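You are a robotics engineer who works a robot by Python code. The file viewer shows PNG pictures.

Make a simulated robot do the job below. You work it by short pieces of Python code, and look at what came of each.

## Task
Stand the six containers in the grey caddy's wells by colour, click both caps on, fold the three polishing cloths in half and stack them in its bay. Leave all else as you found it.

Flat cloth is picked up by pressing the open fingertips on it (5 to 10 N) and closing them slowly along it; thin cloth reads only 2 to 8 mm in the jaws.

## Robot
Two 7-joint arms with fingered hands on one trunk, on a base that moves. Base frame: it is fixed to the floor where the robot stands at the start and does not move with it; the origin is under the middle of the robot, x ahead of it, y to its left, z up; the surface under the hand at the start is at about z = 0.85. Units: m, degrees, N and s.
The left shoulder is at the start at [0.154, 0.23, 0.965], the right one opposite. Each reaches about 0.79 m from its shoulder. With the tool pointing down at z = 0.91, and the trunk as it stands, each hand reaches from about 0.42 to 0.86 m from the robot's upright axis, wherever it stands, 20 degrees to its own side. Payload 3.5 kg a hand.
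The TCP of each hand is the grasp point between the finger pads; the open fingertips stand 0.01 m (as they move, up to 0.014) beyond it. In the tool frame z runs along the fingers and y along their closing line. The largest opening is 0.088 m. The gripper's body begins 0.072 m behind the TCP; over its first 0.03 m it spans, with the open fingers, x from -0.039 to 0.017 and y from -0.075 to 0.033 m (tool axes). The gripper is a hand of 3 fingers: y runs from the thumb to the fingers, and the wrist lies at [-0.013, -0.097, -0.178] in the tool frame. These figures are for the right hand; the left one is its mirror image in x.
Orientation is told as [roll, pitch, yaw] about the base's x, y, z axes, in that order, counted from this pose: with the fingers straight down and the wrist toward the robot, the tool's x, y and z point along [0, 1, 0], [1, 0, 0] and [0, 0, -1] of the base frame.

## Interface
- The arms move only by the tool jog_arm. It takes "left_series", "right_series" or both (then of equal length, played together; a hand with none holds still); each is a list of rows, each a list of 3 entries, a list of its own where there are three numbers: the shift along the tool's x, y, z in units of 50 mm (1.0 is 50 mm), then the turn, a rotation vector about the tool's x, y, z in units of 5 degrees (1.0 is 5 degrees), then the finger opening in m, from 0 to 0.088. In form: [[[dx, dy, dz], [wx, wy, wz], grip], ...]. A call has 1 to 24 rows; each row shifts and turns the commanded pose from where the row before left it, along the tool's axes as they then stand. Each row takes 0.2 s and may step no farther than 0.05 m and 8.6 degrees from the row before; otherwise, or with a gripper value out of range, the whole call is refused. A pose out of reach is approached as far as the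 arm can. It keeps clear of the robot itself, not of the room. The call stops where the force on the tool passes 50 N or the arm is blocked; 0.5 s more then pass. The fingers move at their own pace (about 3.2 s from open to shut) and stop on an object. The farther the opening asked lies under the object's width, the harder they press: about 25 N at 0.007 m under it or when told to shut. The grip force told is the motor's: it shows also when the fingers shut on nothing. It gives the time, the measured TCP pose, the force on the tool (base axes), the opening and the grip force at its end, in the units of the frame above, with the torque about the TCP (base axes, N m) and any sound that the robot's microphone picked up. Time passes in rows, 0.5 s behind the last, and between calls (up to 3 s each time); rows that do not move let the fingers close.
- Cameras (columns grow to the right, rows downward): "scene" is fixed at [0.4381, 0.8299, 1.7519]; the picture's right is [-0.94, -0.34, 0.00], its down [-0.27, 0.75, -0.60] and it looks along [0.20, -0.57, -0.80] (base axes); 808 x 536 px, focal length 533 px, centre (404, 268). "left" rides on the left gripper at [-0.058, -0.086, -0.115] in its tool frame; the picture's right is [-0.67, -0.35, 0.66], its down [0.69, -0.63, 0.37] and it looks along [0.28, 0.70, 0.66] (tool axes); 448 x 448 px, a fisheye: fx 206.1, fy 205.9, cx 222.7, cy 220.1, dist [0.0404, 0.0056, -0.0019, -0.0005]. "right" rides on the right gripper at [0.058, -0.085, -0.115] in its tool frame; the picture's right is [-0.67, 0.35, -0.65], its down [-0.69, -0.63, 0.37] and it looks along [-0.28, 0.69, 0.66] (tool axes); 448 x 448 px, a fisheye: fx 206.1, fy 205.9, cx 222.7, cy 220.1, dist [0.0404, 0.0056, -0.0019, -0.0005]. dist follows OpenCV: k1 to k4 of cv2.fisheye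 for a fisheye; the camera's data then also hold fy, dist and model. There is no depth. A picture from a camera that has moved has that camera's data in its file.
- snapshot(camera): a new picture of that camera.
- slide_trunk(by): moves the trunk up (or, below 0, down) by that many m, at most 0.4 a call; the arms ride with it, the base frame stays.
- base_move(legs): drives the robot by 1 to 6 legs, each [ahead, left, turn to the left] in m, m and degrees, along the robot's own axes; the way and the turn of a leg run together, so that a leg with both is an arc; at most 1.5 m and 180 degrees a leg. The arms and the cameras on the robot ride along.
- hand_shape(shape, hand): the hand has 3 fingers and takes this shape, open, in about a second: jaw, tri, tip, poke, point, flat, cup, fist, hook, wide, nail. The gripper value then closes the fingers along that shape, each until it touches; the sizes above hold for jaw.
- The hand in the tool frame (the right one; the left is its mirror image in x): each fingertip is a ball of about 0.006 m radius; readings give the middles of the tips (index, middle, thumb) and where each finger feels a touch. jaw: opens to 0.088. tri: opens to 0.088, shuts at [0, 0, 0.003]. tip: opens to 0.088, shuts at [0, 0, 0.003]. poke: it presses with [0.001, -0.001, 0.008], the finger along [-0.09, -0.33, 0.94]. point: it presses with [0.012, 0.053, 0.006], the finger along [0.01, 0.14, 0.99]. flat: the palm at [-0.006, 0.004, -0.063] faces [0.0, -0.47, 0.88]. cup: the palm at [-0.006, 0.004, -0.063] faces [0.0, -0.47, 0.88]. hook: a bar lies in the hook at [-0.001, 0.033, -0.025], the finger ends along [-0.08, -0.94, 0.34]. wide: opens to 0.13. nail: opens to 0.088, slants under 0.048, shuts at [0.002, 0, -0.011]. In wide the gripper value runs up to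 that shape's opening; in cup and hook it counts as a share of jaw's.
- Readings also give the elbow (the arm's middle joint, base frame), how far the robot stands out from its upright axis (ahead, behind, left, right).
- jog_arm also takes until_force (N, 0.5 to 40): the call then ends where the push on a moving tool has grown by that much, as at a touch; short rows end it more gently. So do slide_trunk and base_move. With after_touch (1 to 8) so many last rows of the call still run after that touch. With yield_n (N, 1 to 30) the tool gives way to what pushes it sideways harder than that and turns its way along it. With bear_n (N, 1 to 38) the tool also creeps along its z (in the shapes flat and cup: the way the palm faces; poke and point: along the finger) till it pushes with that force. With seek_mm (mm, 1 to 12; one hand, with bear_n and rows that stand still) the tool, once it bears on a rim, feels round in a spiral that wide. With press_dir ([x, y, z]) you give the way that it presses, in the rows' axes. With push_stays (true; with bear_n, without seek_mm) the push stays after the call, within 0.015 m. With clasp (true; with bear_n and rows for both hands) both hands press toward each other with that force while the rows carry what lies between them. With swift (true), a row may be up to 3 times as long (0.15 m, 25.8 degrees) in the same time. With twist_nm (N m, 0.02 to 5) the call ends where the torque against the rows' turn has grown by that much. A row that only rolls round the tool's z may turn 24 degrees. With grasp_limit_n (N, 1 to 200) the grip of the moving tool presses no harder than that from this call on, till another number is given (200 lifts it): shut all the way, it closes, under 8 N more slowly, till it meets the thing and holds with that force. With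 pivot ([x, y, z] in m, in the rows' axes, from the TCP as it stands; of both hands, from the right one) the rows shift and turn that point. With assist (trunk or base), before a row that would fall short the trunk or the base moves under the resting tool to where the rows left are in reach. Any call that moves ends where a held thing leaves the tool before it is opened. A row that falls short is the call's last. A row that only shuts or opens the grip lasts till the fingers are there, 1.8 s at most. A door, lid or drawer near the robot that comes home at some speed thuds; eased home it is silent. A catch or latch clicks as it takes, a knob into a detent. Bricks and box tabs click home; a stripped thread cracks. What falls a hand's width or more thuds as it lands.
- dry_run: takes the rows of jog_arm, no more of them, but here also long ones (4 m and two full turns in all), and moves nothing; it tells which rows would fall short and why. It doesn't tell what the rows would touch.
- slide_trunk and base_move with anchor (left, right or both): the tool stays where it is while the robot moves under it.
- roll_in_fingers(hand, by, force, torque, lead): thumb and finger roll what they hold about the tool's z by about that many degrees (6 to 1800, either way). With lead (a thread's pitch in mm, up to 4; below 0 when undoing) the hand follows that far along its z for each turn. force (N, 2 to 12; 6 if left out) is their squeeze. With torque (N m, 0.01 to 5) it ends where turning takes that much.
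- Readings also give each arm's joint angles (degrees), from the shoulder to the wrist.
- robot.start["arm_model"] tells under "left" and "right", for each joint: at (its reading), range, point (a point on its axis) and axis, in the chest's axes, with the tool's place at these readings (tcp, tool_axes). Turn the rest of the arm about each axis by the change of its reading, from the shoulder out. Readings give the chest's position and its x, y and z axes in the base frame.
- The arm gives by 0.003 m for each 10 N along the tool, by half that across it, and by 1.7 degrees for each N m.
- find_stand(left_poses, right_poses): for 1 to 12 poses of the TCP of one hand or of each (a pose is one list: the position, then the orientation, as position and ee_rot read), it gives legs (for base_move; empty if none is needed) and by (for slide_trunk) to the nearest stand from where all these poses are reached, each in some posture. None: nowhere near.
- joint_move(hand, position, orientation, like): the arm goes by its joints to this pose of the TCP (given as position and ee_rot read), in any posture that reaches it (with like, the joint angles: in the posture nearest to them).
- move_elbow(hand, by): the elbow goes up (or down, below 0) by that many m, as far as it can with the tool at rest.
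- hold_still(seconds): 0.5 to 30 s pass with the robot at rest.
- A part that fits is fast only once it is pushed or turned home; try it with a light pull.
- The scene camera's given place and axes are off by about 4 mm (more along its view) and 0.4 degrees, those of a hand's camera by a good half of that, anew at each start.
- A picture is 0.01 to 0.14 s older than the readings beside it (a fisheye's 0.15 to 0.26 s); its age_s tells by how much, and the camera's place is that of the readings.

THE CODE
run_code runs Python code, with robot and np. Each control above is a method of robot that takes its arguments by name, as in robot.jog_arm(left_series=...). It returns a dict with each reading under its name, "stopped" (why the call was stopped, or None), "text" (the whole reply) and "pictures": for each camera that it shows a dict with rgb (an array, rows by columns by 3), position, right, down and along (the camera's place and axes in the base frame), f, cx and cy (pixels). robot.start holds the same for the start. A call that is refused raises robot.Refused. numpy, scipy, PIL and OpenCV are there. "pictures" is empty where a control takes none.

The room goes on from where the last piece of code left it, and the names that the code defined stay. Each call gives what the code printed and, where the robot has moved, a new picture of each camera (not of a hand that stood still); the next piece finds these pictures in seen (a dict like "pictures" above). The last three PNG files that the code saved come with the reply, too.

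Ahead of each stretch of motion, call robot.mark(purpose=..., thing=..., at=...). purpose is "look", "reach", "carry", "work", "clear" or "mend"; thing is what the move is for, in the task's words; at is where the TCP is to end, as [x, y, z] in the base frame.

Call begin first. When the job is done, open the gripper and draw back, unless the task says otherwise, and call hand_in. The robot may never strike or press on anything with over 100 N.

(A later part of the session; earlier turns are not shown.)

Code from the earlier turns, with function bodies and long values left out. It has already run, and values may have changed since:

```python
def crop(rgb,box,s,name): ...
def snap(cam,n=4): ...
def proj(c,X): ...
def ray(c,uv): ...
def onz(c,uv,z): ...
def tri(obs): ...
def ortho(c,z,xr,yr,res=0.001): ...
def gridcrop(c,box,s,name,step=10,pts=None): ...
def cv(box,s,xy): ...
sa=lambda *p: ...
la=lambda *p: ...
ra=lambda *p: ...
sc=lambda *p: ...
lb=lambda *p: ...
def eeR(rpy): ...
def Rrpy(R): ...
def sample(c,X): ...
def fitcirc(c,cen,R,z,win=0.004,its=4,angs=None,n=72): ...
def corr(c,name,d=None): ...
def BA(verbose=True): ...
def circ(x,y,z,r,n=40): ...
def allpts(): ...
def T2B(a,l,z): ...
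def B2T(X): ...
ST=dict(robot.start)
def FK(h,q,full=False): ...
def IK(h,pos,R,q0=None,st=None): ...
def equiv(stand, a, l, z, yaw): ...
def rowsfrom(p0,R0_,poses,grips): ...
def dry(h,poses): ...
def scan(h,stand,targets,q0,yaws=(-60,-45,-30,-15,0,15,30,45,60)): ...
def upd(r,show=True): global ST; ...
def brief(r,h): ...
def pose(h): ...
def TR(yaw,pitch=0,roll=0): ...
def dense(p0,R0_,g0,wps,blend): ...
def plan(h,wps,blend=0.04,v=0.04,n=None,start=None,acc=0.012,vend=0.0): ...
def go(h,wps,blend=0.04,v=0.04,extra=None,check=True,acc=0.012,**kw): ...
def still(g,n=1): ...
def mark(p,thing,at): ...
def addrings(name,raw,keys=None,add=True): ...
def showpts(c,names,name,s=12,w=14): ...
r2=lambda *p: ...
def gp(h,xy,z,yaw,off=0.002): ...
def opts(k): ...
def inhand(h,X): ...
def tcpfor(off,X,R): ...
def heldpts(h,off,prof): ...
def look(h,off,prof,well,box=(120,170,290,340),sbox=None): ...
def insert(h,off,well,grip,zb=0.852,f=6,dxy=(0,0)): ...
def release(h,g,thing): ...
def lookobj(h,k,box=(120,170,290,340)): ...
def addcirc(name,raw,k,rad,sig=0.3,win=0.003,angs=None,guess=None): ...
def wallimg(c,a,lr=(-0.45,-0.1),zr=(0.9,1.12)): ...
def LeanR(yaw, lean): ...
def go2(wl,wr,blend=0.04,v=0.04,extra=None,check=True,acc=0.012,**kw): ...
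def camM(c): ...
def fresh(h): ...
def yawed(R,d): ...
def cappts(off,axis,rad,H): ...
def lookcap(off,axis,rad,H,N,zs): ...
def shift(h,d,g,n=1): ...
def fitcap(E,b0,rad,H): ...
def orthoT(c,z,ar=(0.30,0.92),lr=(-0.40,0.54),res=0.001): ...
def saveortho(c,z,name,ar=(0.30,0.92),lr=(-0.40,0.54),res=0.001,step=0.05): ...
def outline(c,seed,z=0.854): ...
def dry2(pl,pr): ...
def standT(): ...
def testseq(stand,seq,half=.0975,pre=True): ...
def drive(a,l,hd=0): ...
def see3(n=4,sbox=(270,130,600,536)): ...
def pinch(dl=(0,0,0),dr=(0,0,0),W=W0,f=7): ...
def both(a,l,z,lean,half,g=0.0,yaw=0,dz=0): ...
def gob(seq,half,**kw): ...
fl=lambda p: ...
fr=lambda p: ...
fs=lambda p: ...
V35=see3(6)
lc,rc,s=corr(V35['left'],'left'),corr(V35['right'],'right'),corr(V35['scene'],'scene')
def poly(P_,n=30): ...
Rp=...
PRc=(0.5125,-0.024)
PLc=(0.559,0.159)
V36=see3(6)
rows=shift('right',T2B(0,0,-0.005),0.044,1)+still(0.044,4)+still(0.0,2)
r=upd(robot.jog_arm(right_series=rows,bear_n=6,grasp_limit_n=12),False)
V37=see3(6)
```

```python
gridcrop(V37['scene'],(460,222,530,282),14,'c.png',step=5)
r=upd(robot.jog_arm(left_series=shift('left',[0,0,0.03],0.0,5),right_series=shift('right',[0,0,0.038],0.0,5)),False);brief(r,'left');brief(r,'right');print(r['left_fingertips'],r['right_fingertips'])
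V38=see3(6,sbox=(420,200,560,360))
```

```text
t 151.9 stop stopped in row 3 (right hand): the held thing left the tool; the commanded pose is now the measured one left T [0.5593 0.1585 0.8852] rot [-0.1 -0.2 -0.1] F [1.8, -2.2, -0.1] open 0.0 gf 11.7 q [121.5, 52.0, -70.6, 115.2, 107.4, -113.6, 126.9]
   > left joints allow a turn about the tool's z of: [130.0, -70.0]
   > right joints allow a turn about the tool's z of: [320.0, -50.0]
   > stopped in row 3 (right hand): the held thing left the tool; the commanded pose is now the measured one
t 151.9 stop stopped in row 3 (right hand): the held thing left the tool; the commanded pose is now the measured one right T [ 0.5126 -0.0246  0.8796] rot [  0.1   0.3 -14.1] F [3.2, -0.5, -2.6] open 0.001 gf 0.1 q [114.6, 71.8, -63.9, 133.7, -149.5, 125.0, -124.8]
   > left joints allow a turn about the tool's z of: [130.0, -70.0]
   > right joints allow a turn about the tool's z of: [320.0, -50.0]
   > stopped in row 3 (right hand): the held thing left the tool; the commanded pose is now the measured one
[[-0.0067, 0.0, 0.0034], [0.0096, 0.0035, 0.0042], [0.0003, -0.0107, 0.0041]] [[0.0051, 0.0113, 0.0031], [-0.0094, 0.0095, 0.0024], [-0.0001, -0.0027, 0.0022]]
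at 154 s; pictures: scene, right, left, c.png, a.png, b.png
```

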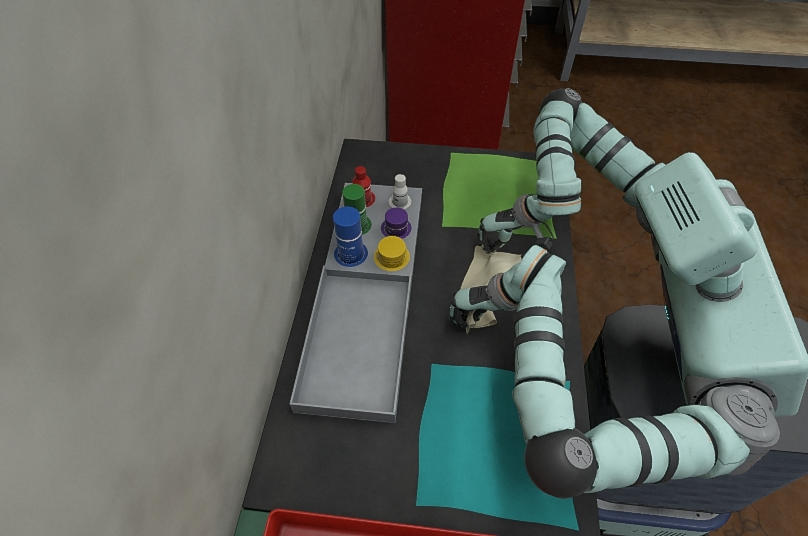

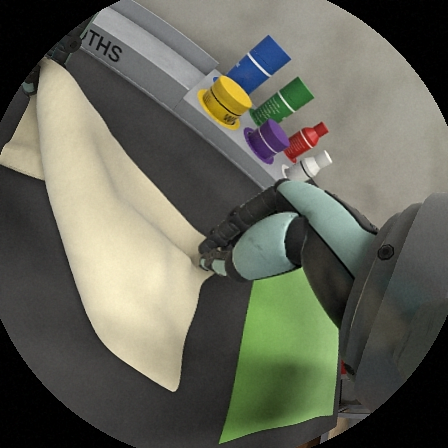

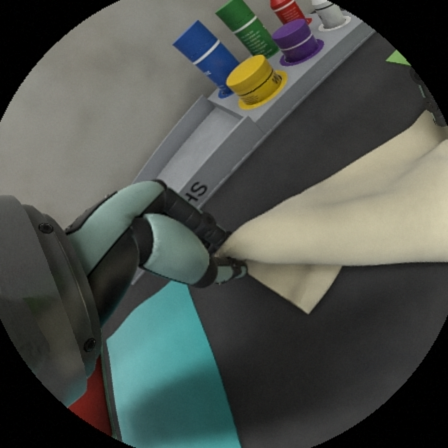

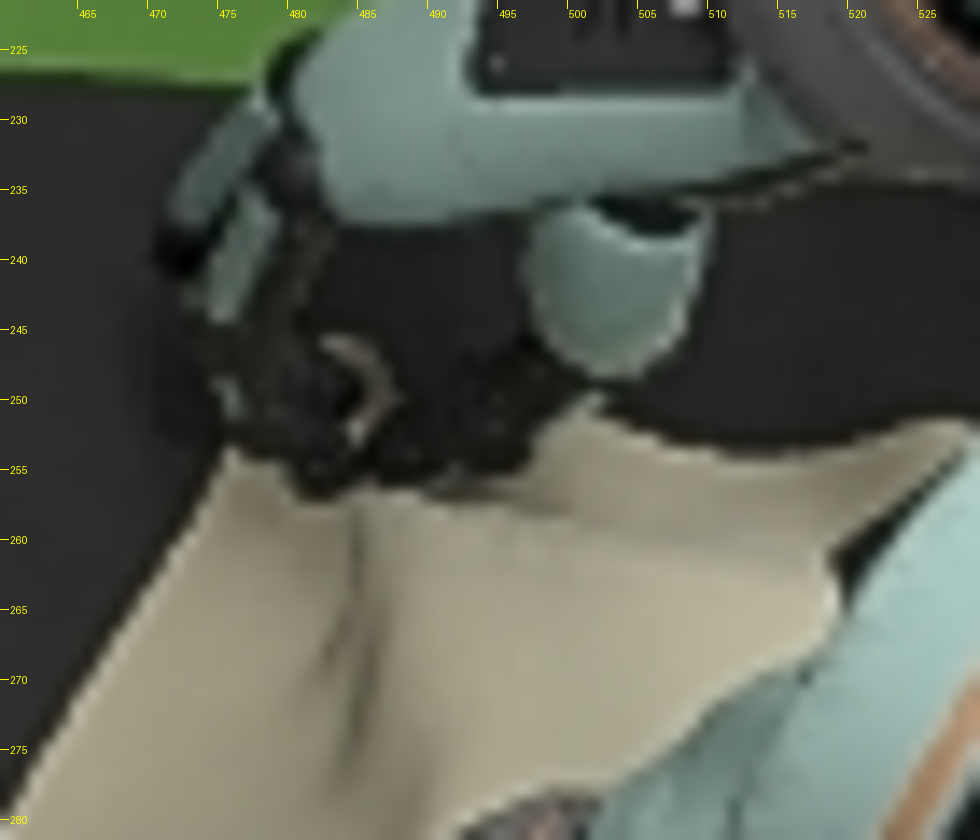

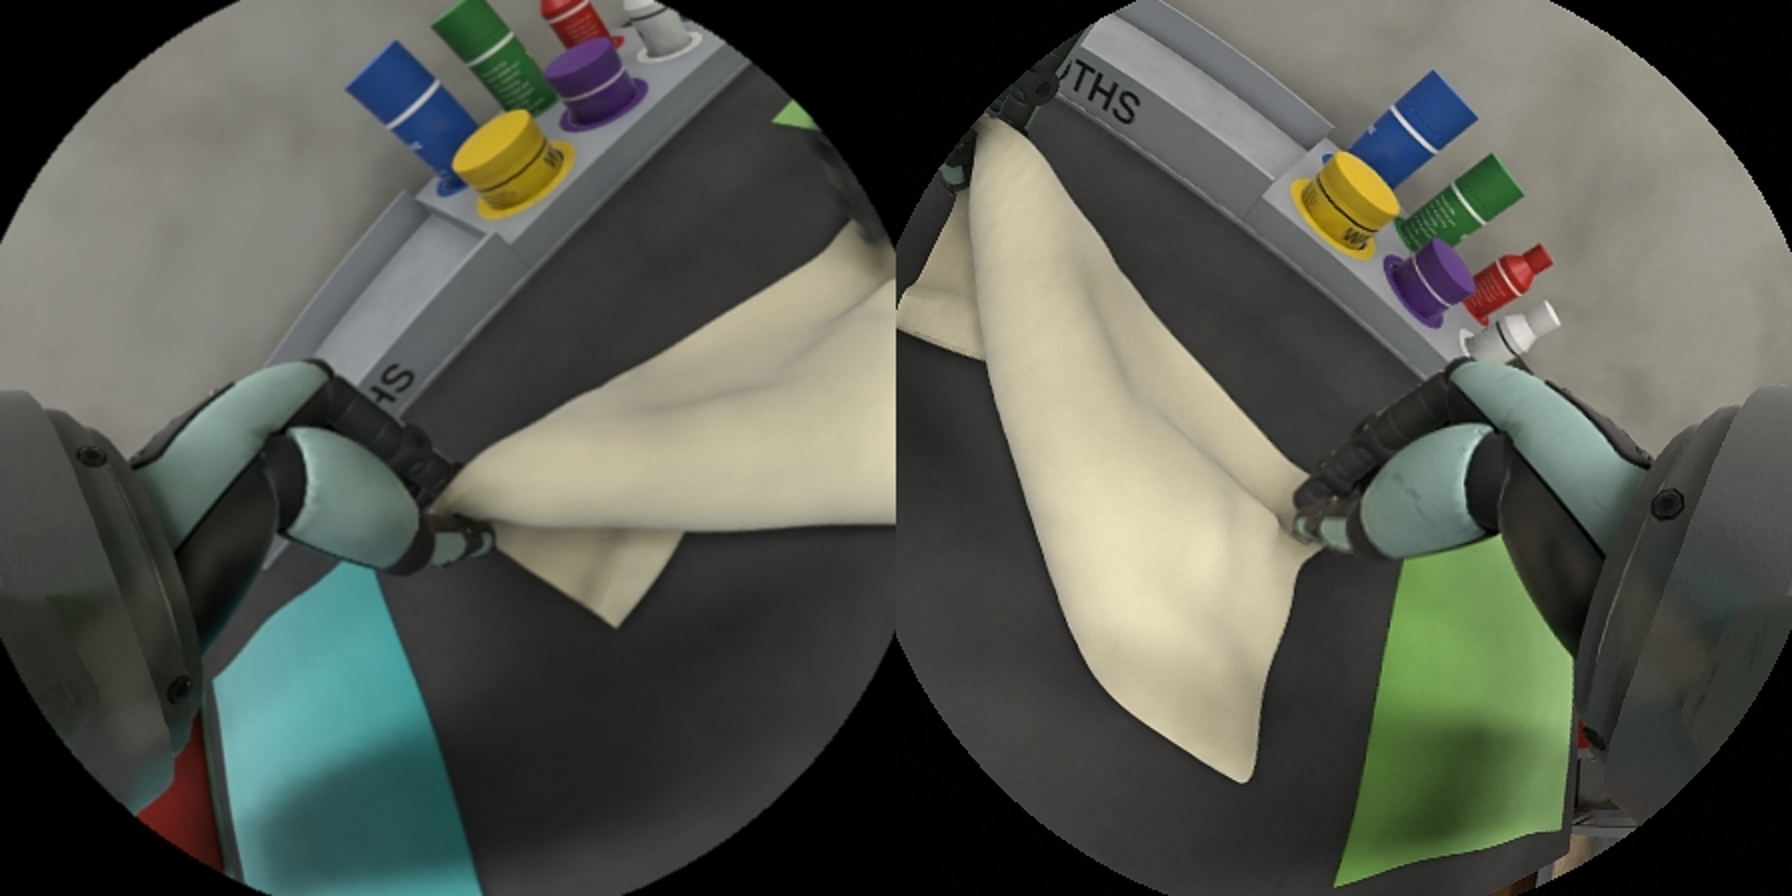

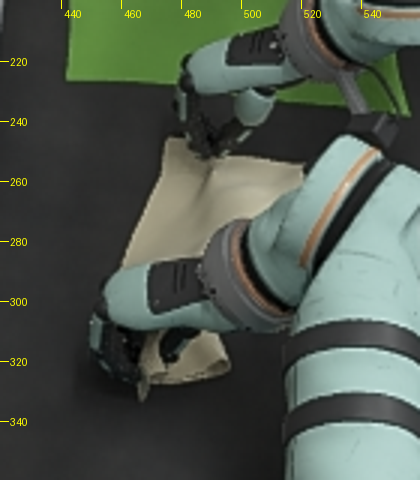

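```python
V39=see3(4,sbox=(420,200,560,360))
gridcrop(V39['scene'],(460,222,530,282),14,'b.png',step=5)
gridcrop(V39['right'],(120,170,280,330),6,'c.png',step=10)
```

```text
at 154 s; pictures: a.png, b.png, c.png
```

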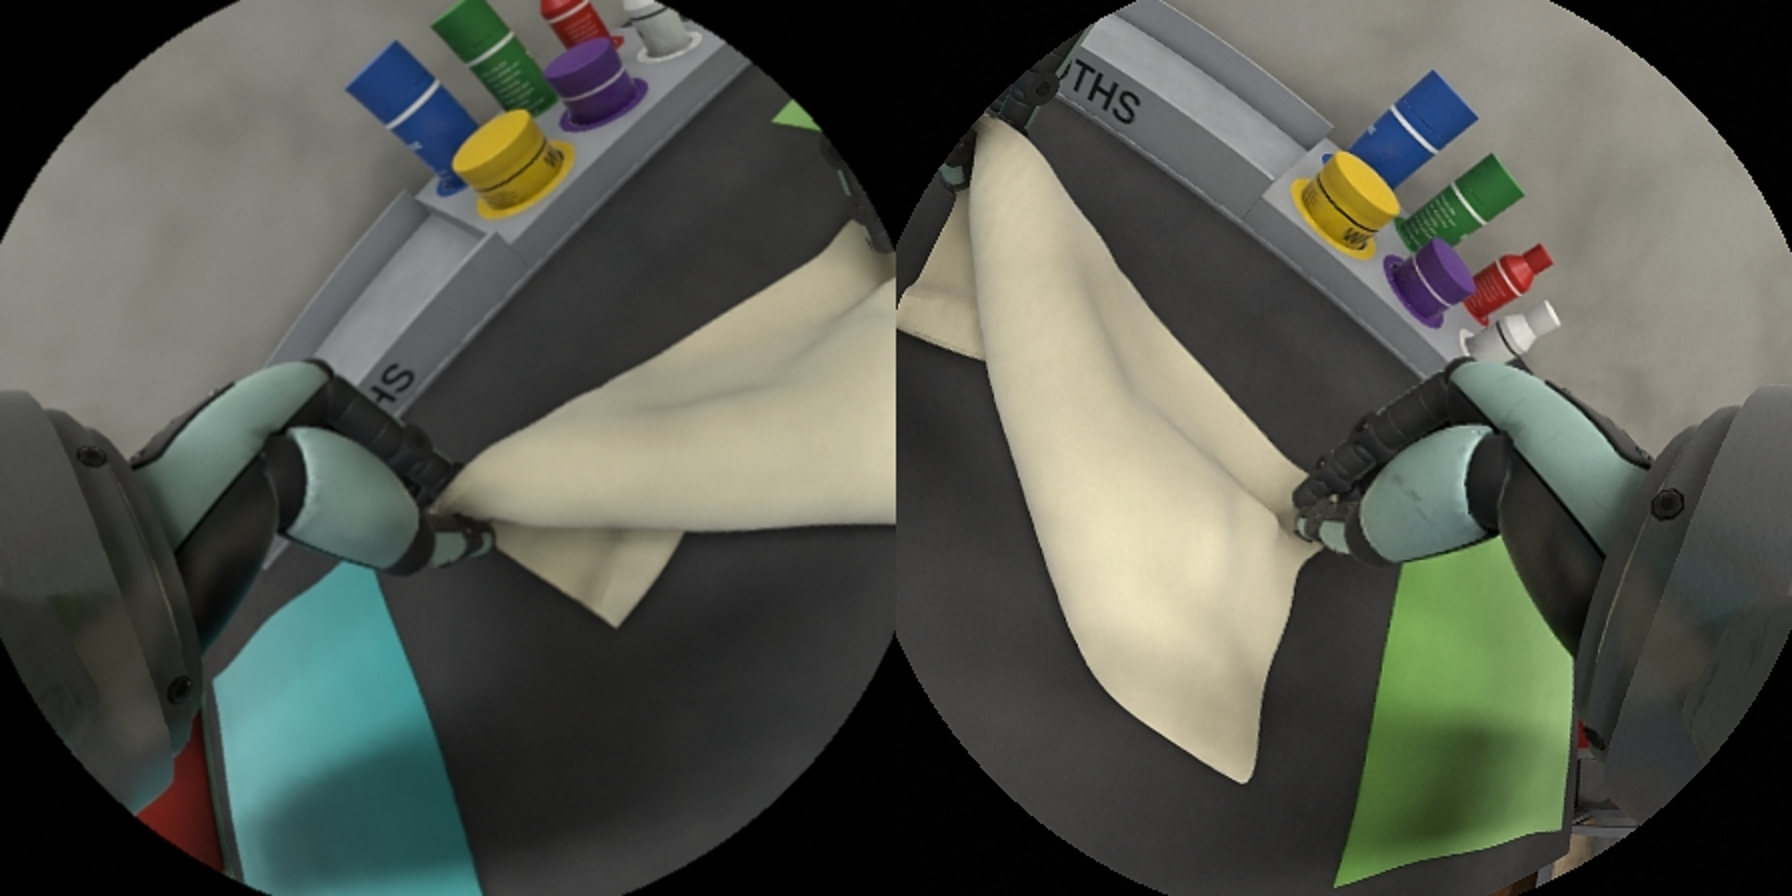

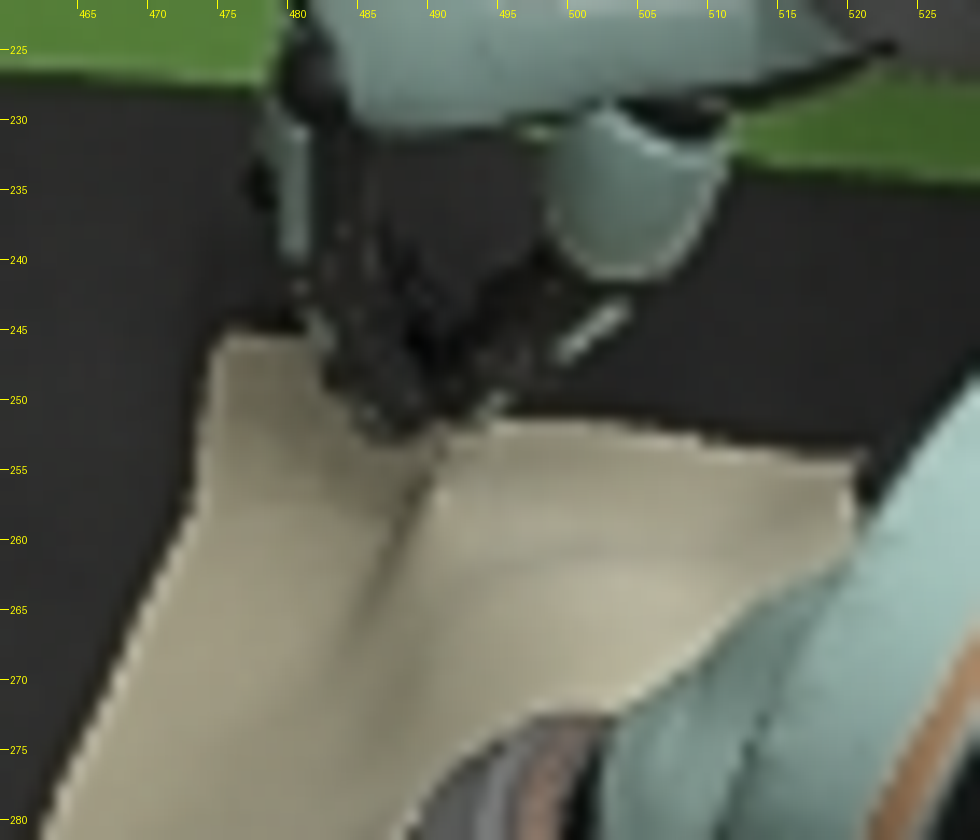

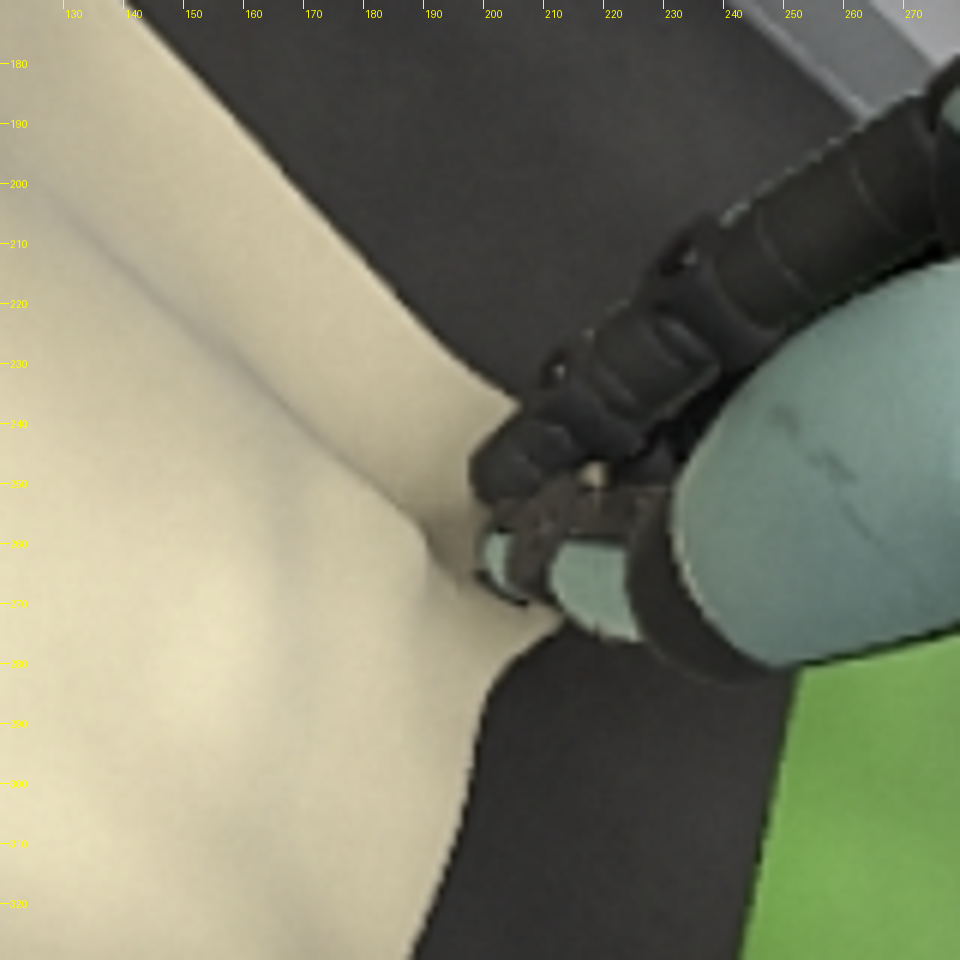

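```python
saveortho(corr(V39['right'],'right'),0.855,'a.png',ar=(0.40,0.62),lr=(-0.08,0.18),res=0.00025,step=.02)
saveortho(corr(V39['scene'],'scene'),0.855,'b.png',ar=(0.40,0.62),lr=(-0.08,0.18),res=0.00025,step=.02)
```

```text
at 154 s; pictures: a.png, b.png
```

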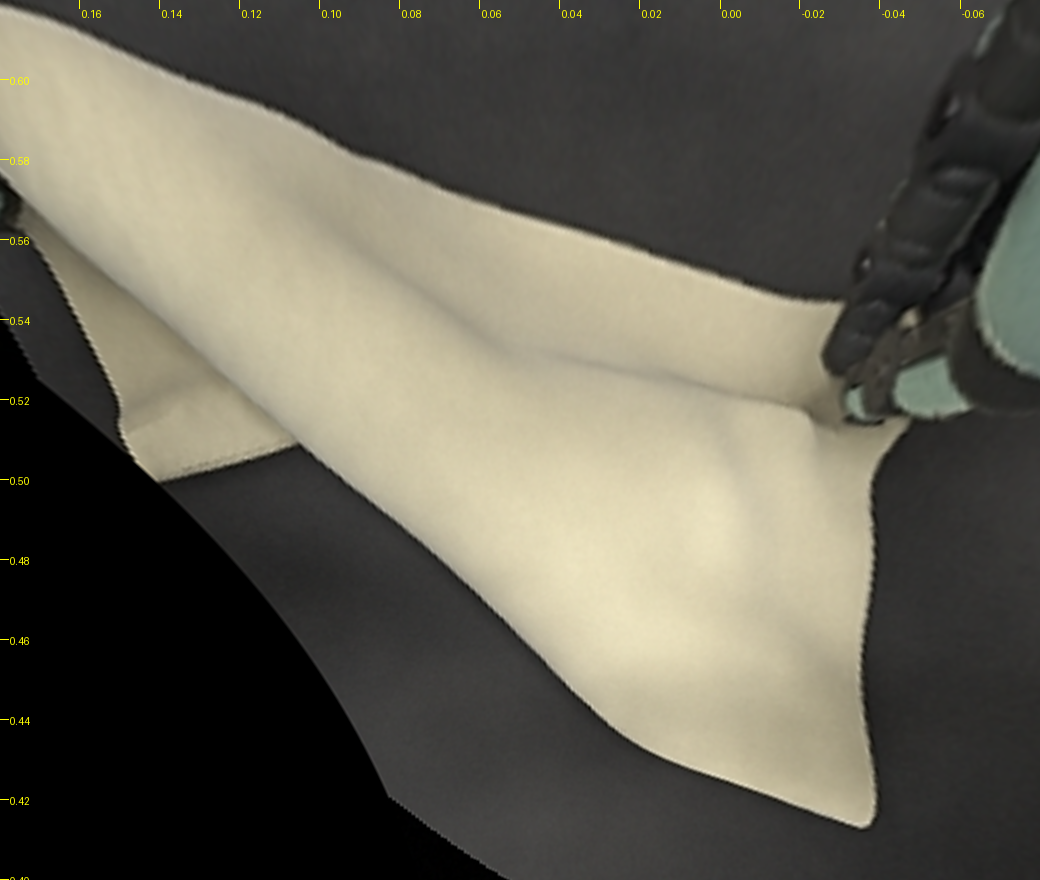

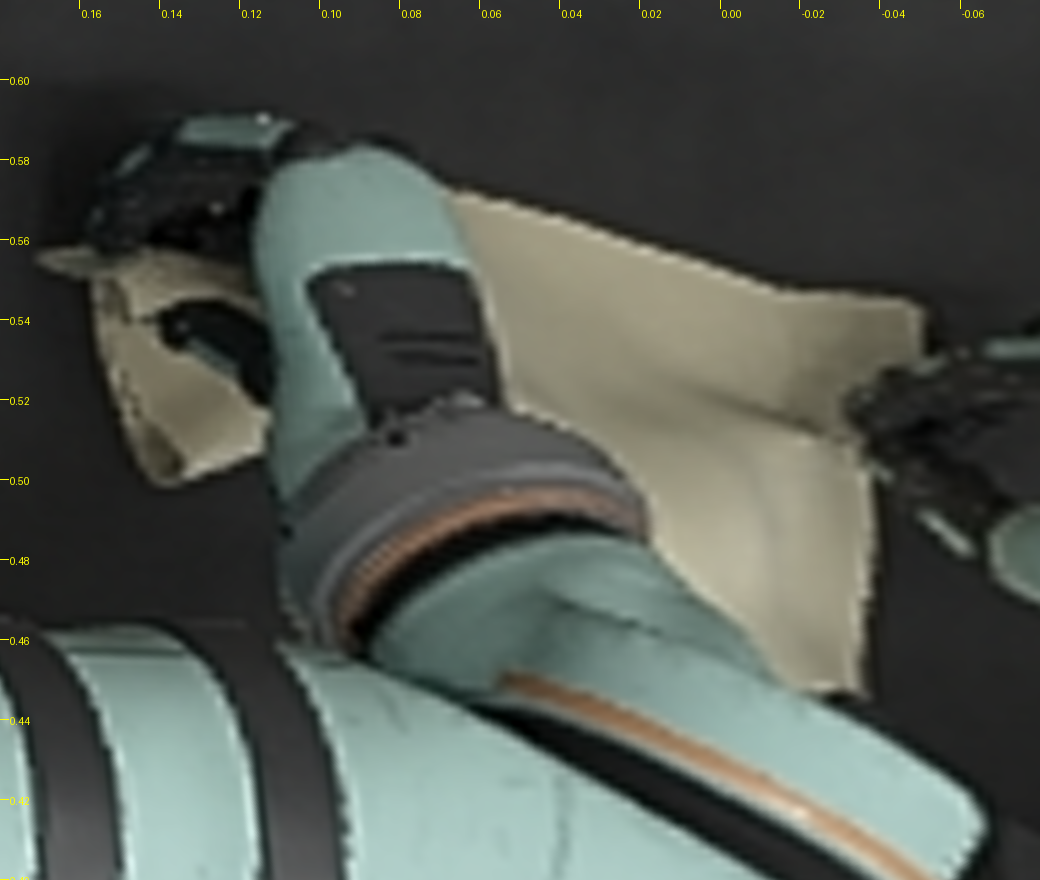

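```python
Sx=snap('scene',10)
im=dict(Sx);im['rgb']=(255*(Sx['rgb']/255.)**0.7).astype(np.uint8)
gridcrop(im,(445,295,505,345),17,'a.png',step=5)
im=dict(V39['right']);im['rgb']=(255*(im['rgb']/255.)**0.7).astype(np.uint8)
gridcrop(im,(0,35,100,190),7,'b.png',step=10)
```

```text
at 154 s; pictures: a.png, b.png
```

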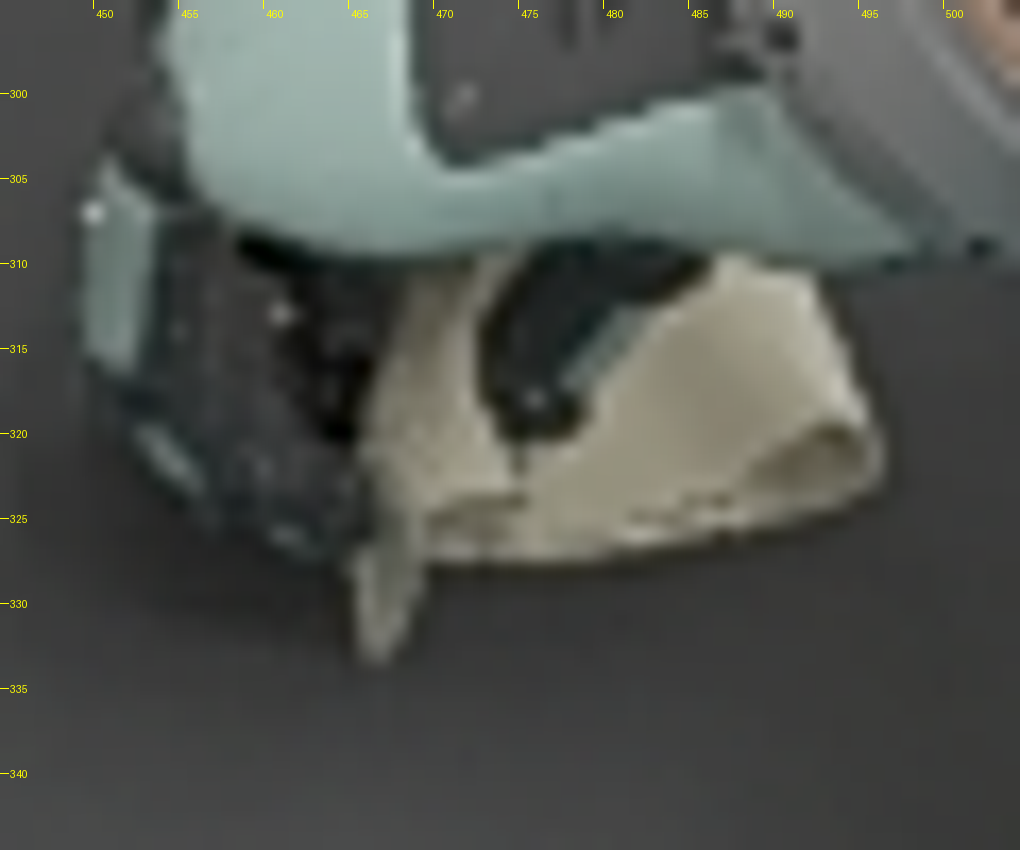

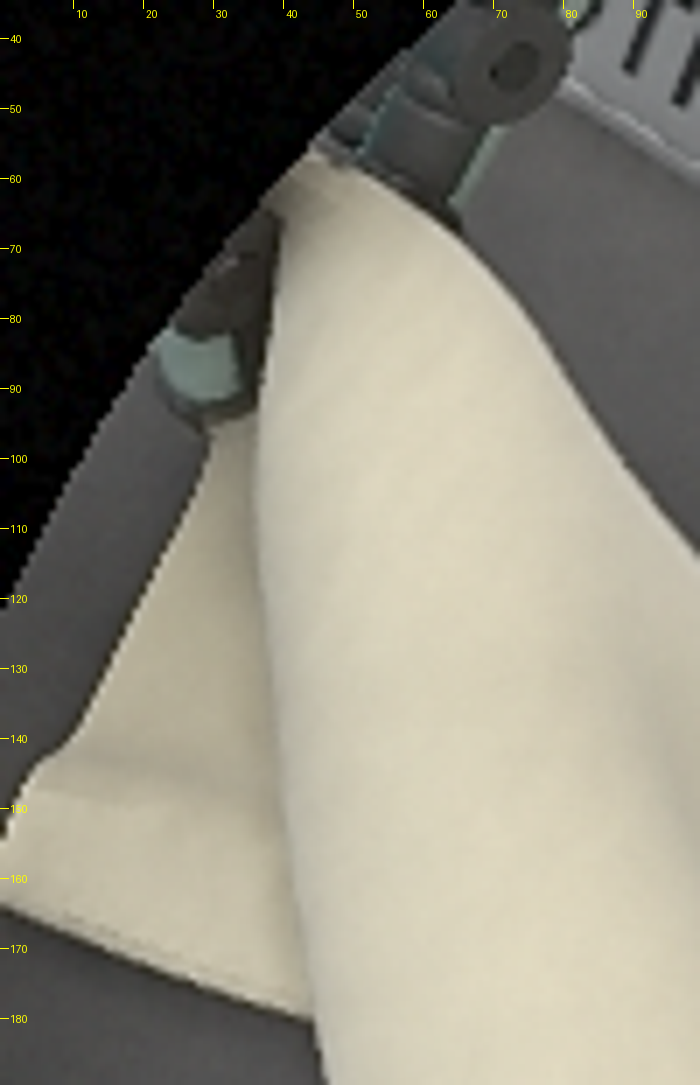

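```python
R=see3(3,None) if False else None
```

```text
at 154 s; pictures: none, as the robot has not moved
```

```python
o=see3(4)
saveortho(corr(o['scene'],'scene'),0.854,'c.png')
print(ST['left_position'],ST['right_position'],ST['left_opening'],ST['right_opening'])
print(ST['text'])
```

```text
[0.5051, 0.2877, 0.8852] [0.5036, 0.0987, 0.8796] 0.0 0.001
time: 151.9
left_position: [0.5051, 0.2877, 0.8852]
left_ee_rot: [-0.1, -0.2, 13.7]
left_force: [1.8, -2.2, -0.1]
left_moment: [0.14, 0.06, -0.19]
left_opening: 0.0
left_grasp_force: 11.7
left_shape: jaw
left_fingertips: [[-0.0067, 0.0, 0.0034], [0.0096, 0.0035, 0.0042], [0.0003, -0.0107, 0.0041]]
left_joint angles: [121.5, 52.0, -70.6, 115.2, 107.4, -113.6, 126.9]
left_elbow: [0.314, 0.549, 1.044]
right_position: [0.5036, 0.0987, 0.8796]
right_ee_rot: [0.1, 0.3, -0.3]
right_force: [3.2, -0.5, -2.6]
right_moment: [0.17, 0.12, -0.08]
right_opening: 0.001
right_grasp_force: 0.1
right_shape: jaw
right_fingertips: [[0.0051, 0.0113, 0.0031], [-0.0094, 0.0095, 0.0024], [-0.0001, -0.0027, 0.0022]]
right_joint angles: [114.6, 71.8, -63.9, 133.7, -149.5, 125.0, -124.8]
right_elbow: [0.44, -0.198, 1.036]
left joints allow a turn about the tool's z of: [130.0, -70.0]
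right joints allow a turn about the tool's z of: [320.0, -50.0]
trunk travel left (down, up): [-0.058, 0.396]
robot x, y, heading: [-0.0262, 0.1286, 13.8]
stands out: [0.59, 0.26, 0.39, 0.49]
chest position: [0.0689, 0.1486, 0.9578]
chest axes: [[0.8892, 0.2152, -0.4036], [-0.235, 0.972, 0.0005], [0.3924, 0.0945, 0.9149]]
stopped in row 3 (right hand): the held thing left the tool; the commanded pose is now the measured one
at 154 s; pictures: a.png, b.png, c.png
```

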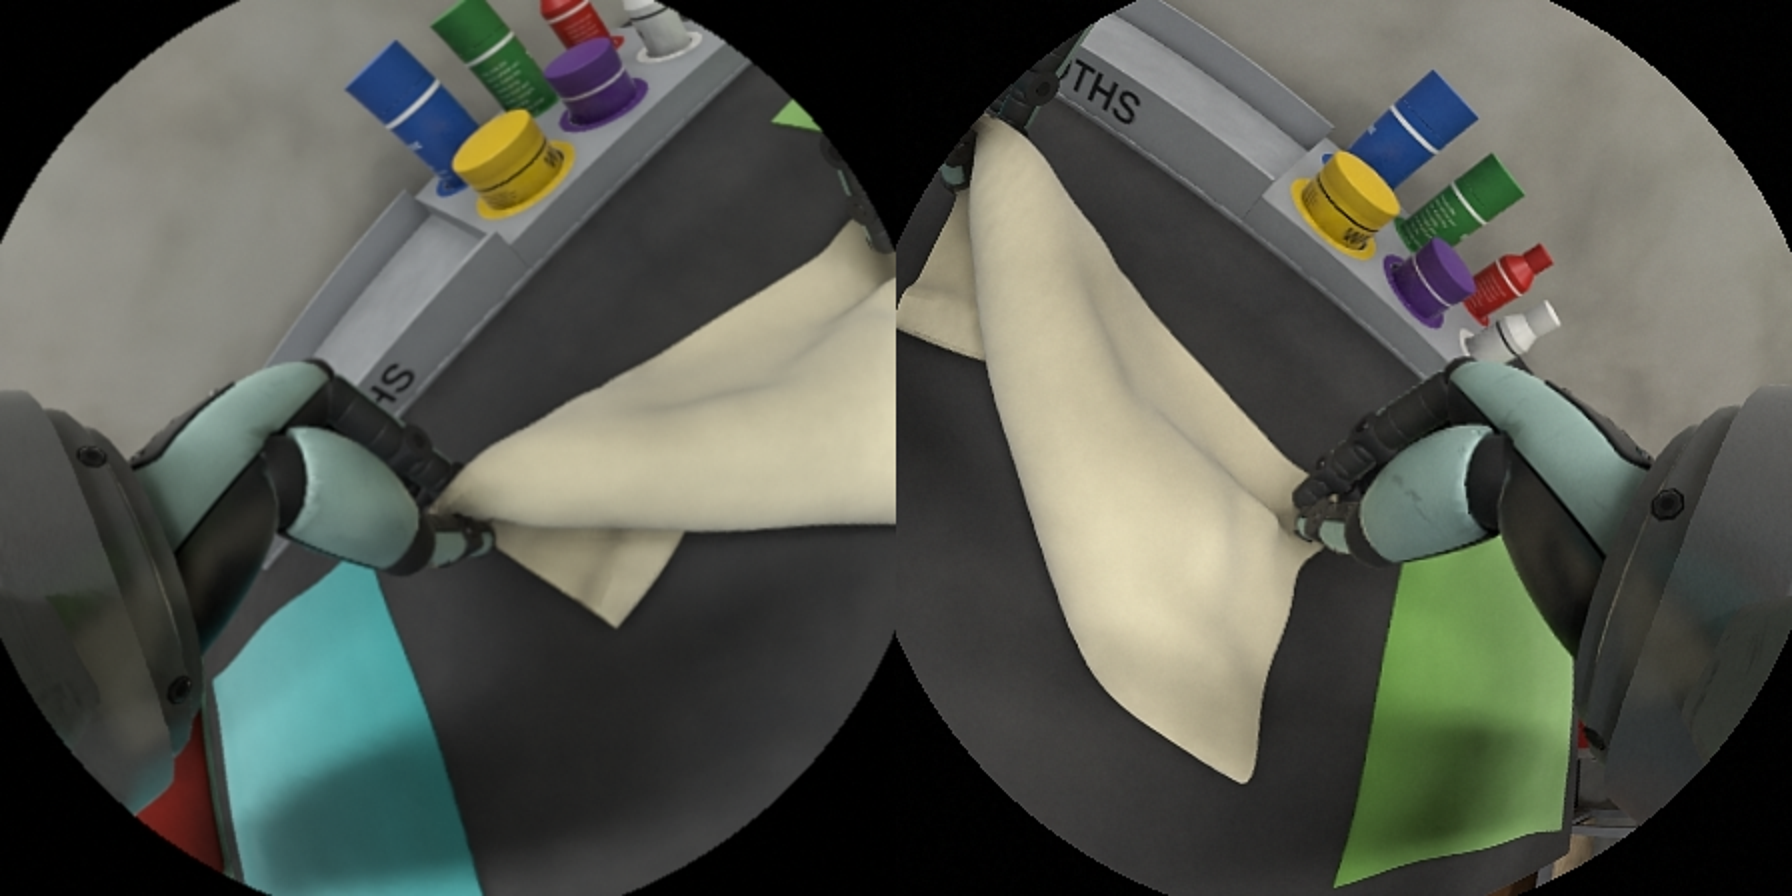

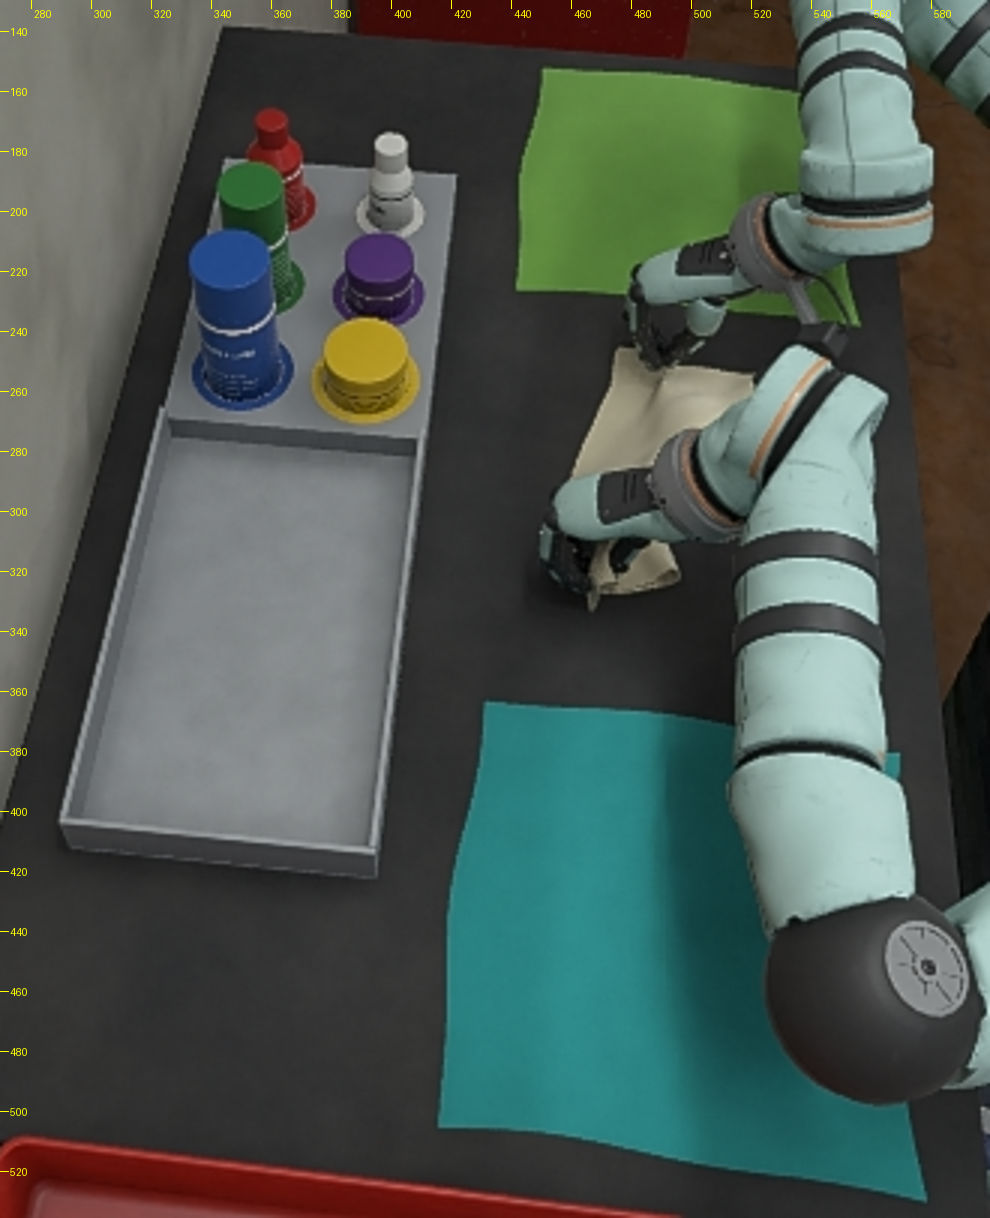

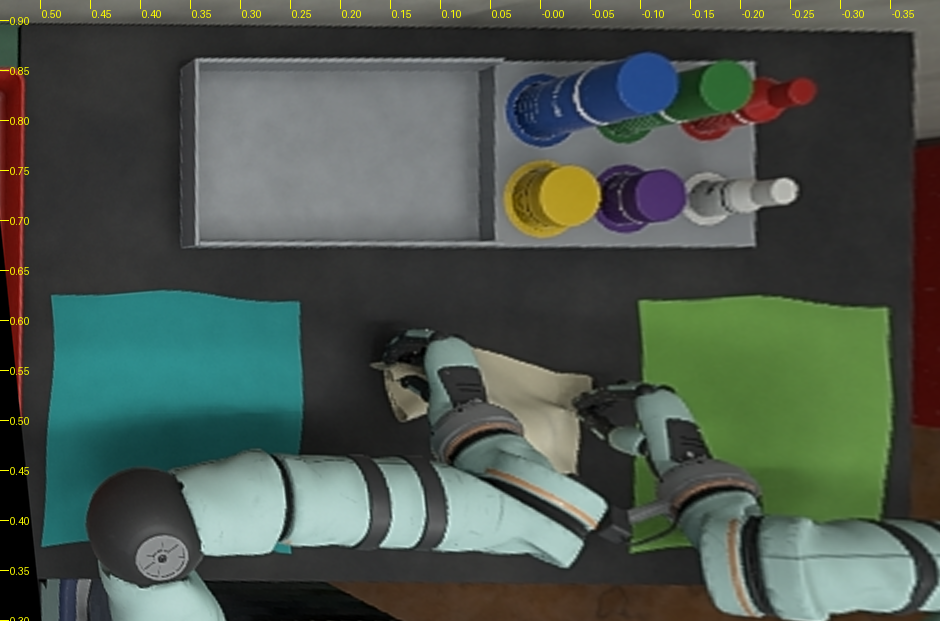

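```python
o={k:snap(k,10) for k in('left','right','scene')}
gridcrop(o['scene'],(440,280,520,350),12,'a.png',step=10)
gridcrop(o['right'],(0,20,130,200),6,'b.png',step=10)
gridcrop(o['left'],(190,200,370,330),6,'c.png',step=10)
```

```text
at 154 s; pictures: a.png, b.png, c.png
```

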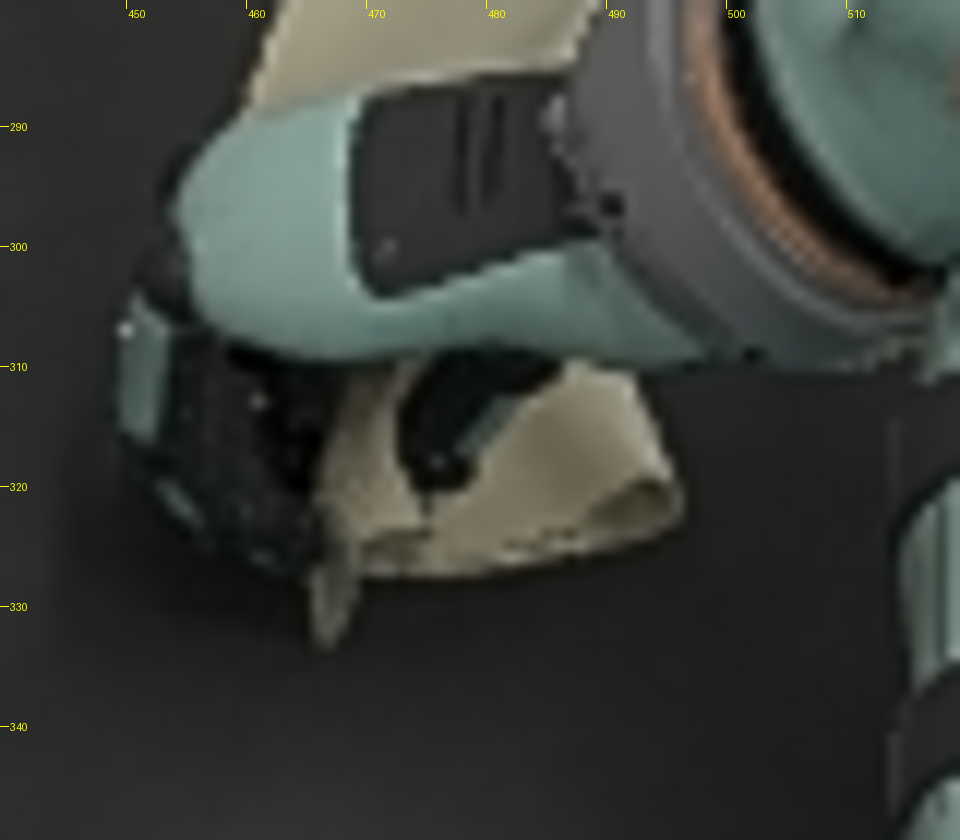

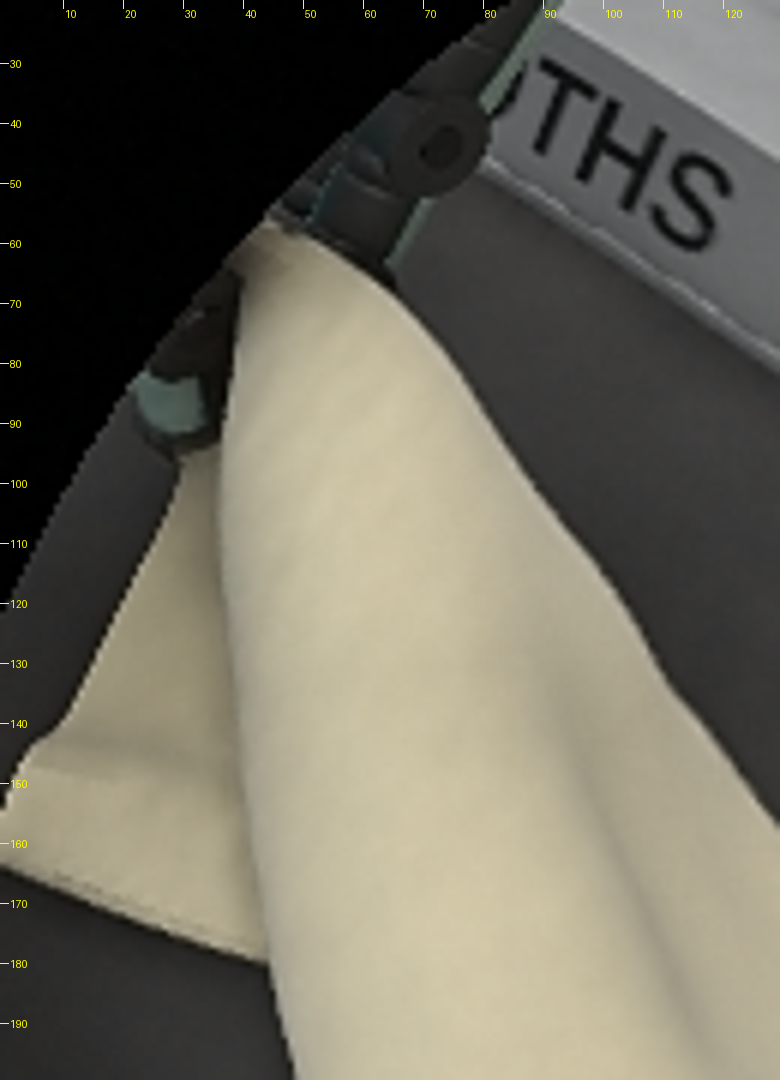

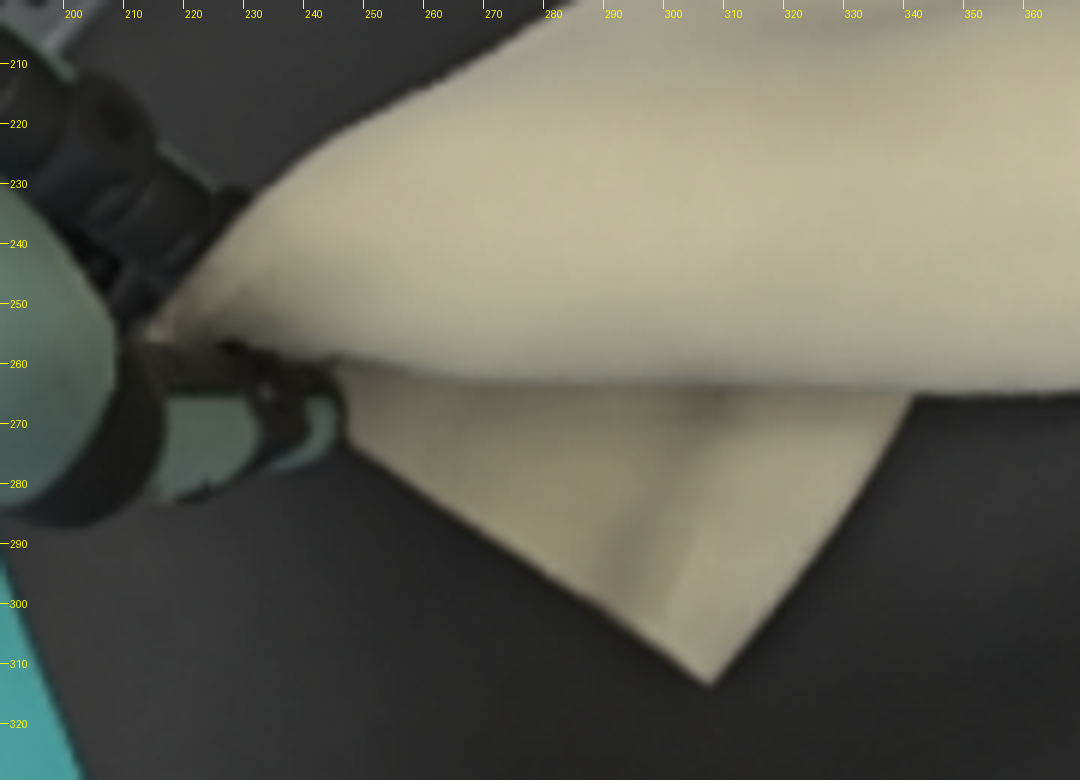

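```python
cr=corr(o['right'],'right');cl=corr(o['left'],'left');cs=corr(o['scene'],'scene')
saveortho(cr,0.857,'a.png',ar=(0.36,0.62),lr=(-0.10,0.20),res=0.0003,step=0.02)
saveortho(cl,0.857,'b.png',ar=(0.36,0.62),lr=(-0.05,0.25),res=0.0003,step=0.02)
```

```text
at 154 s; pictures: a.png, b.png
```

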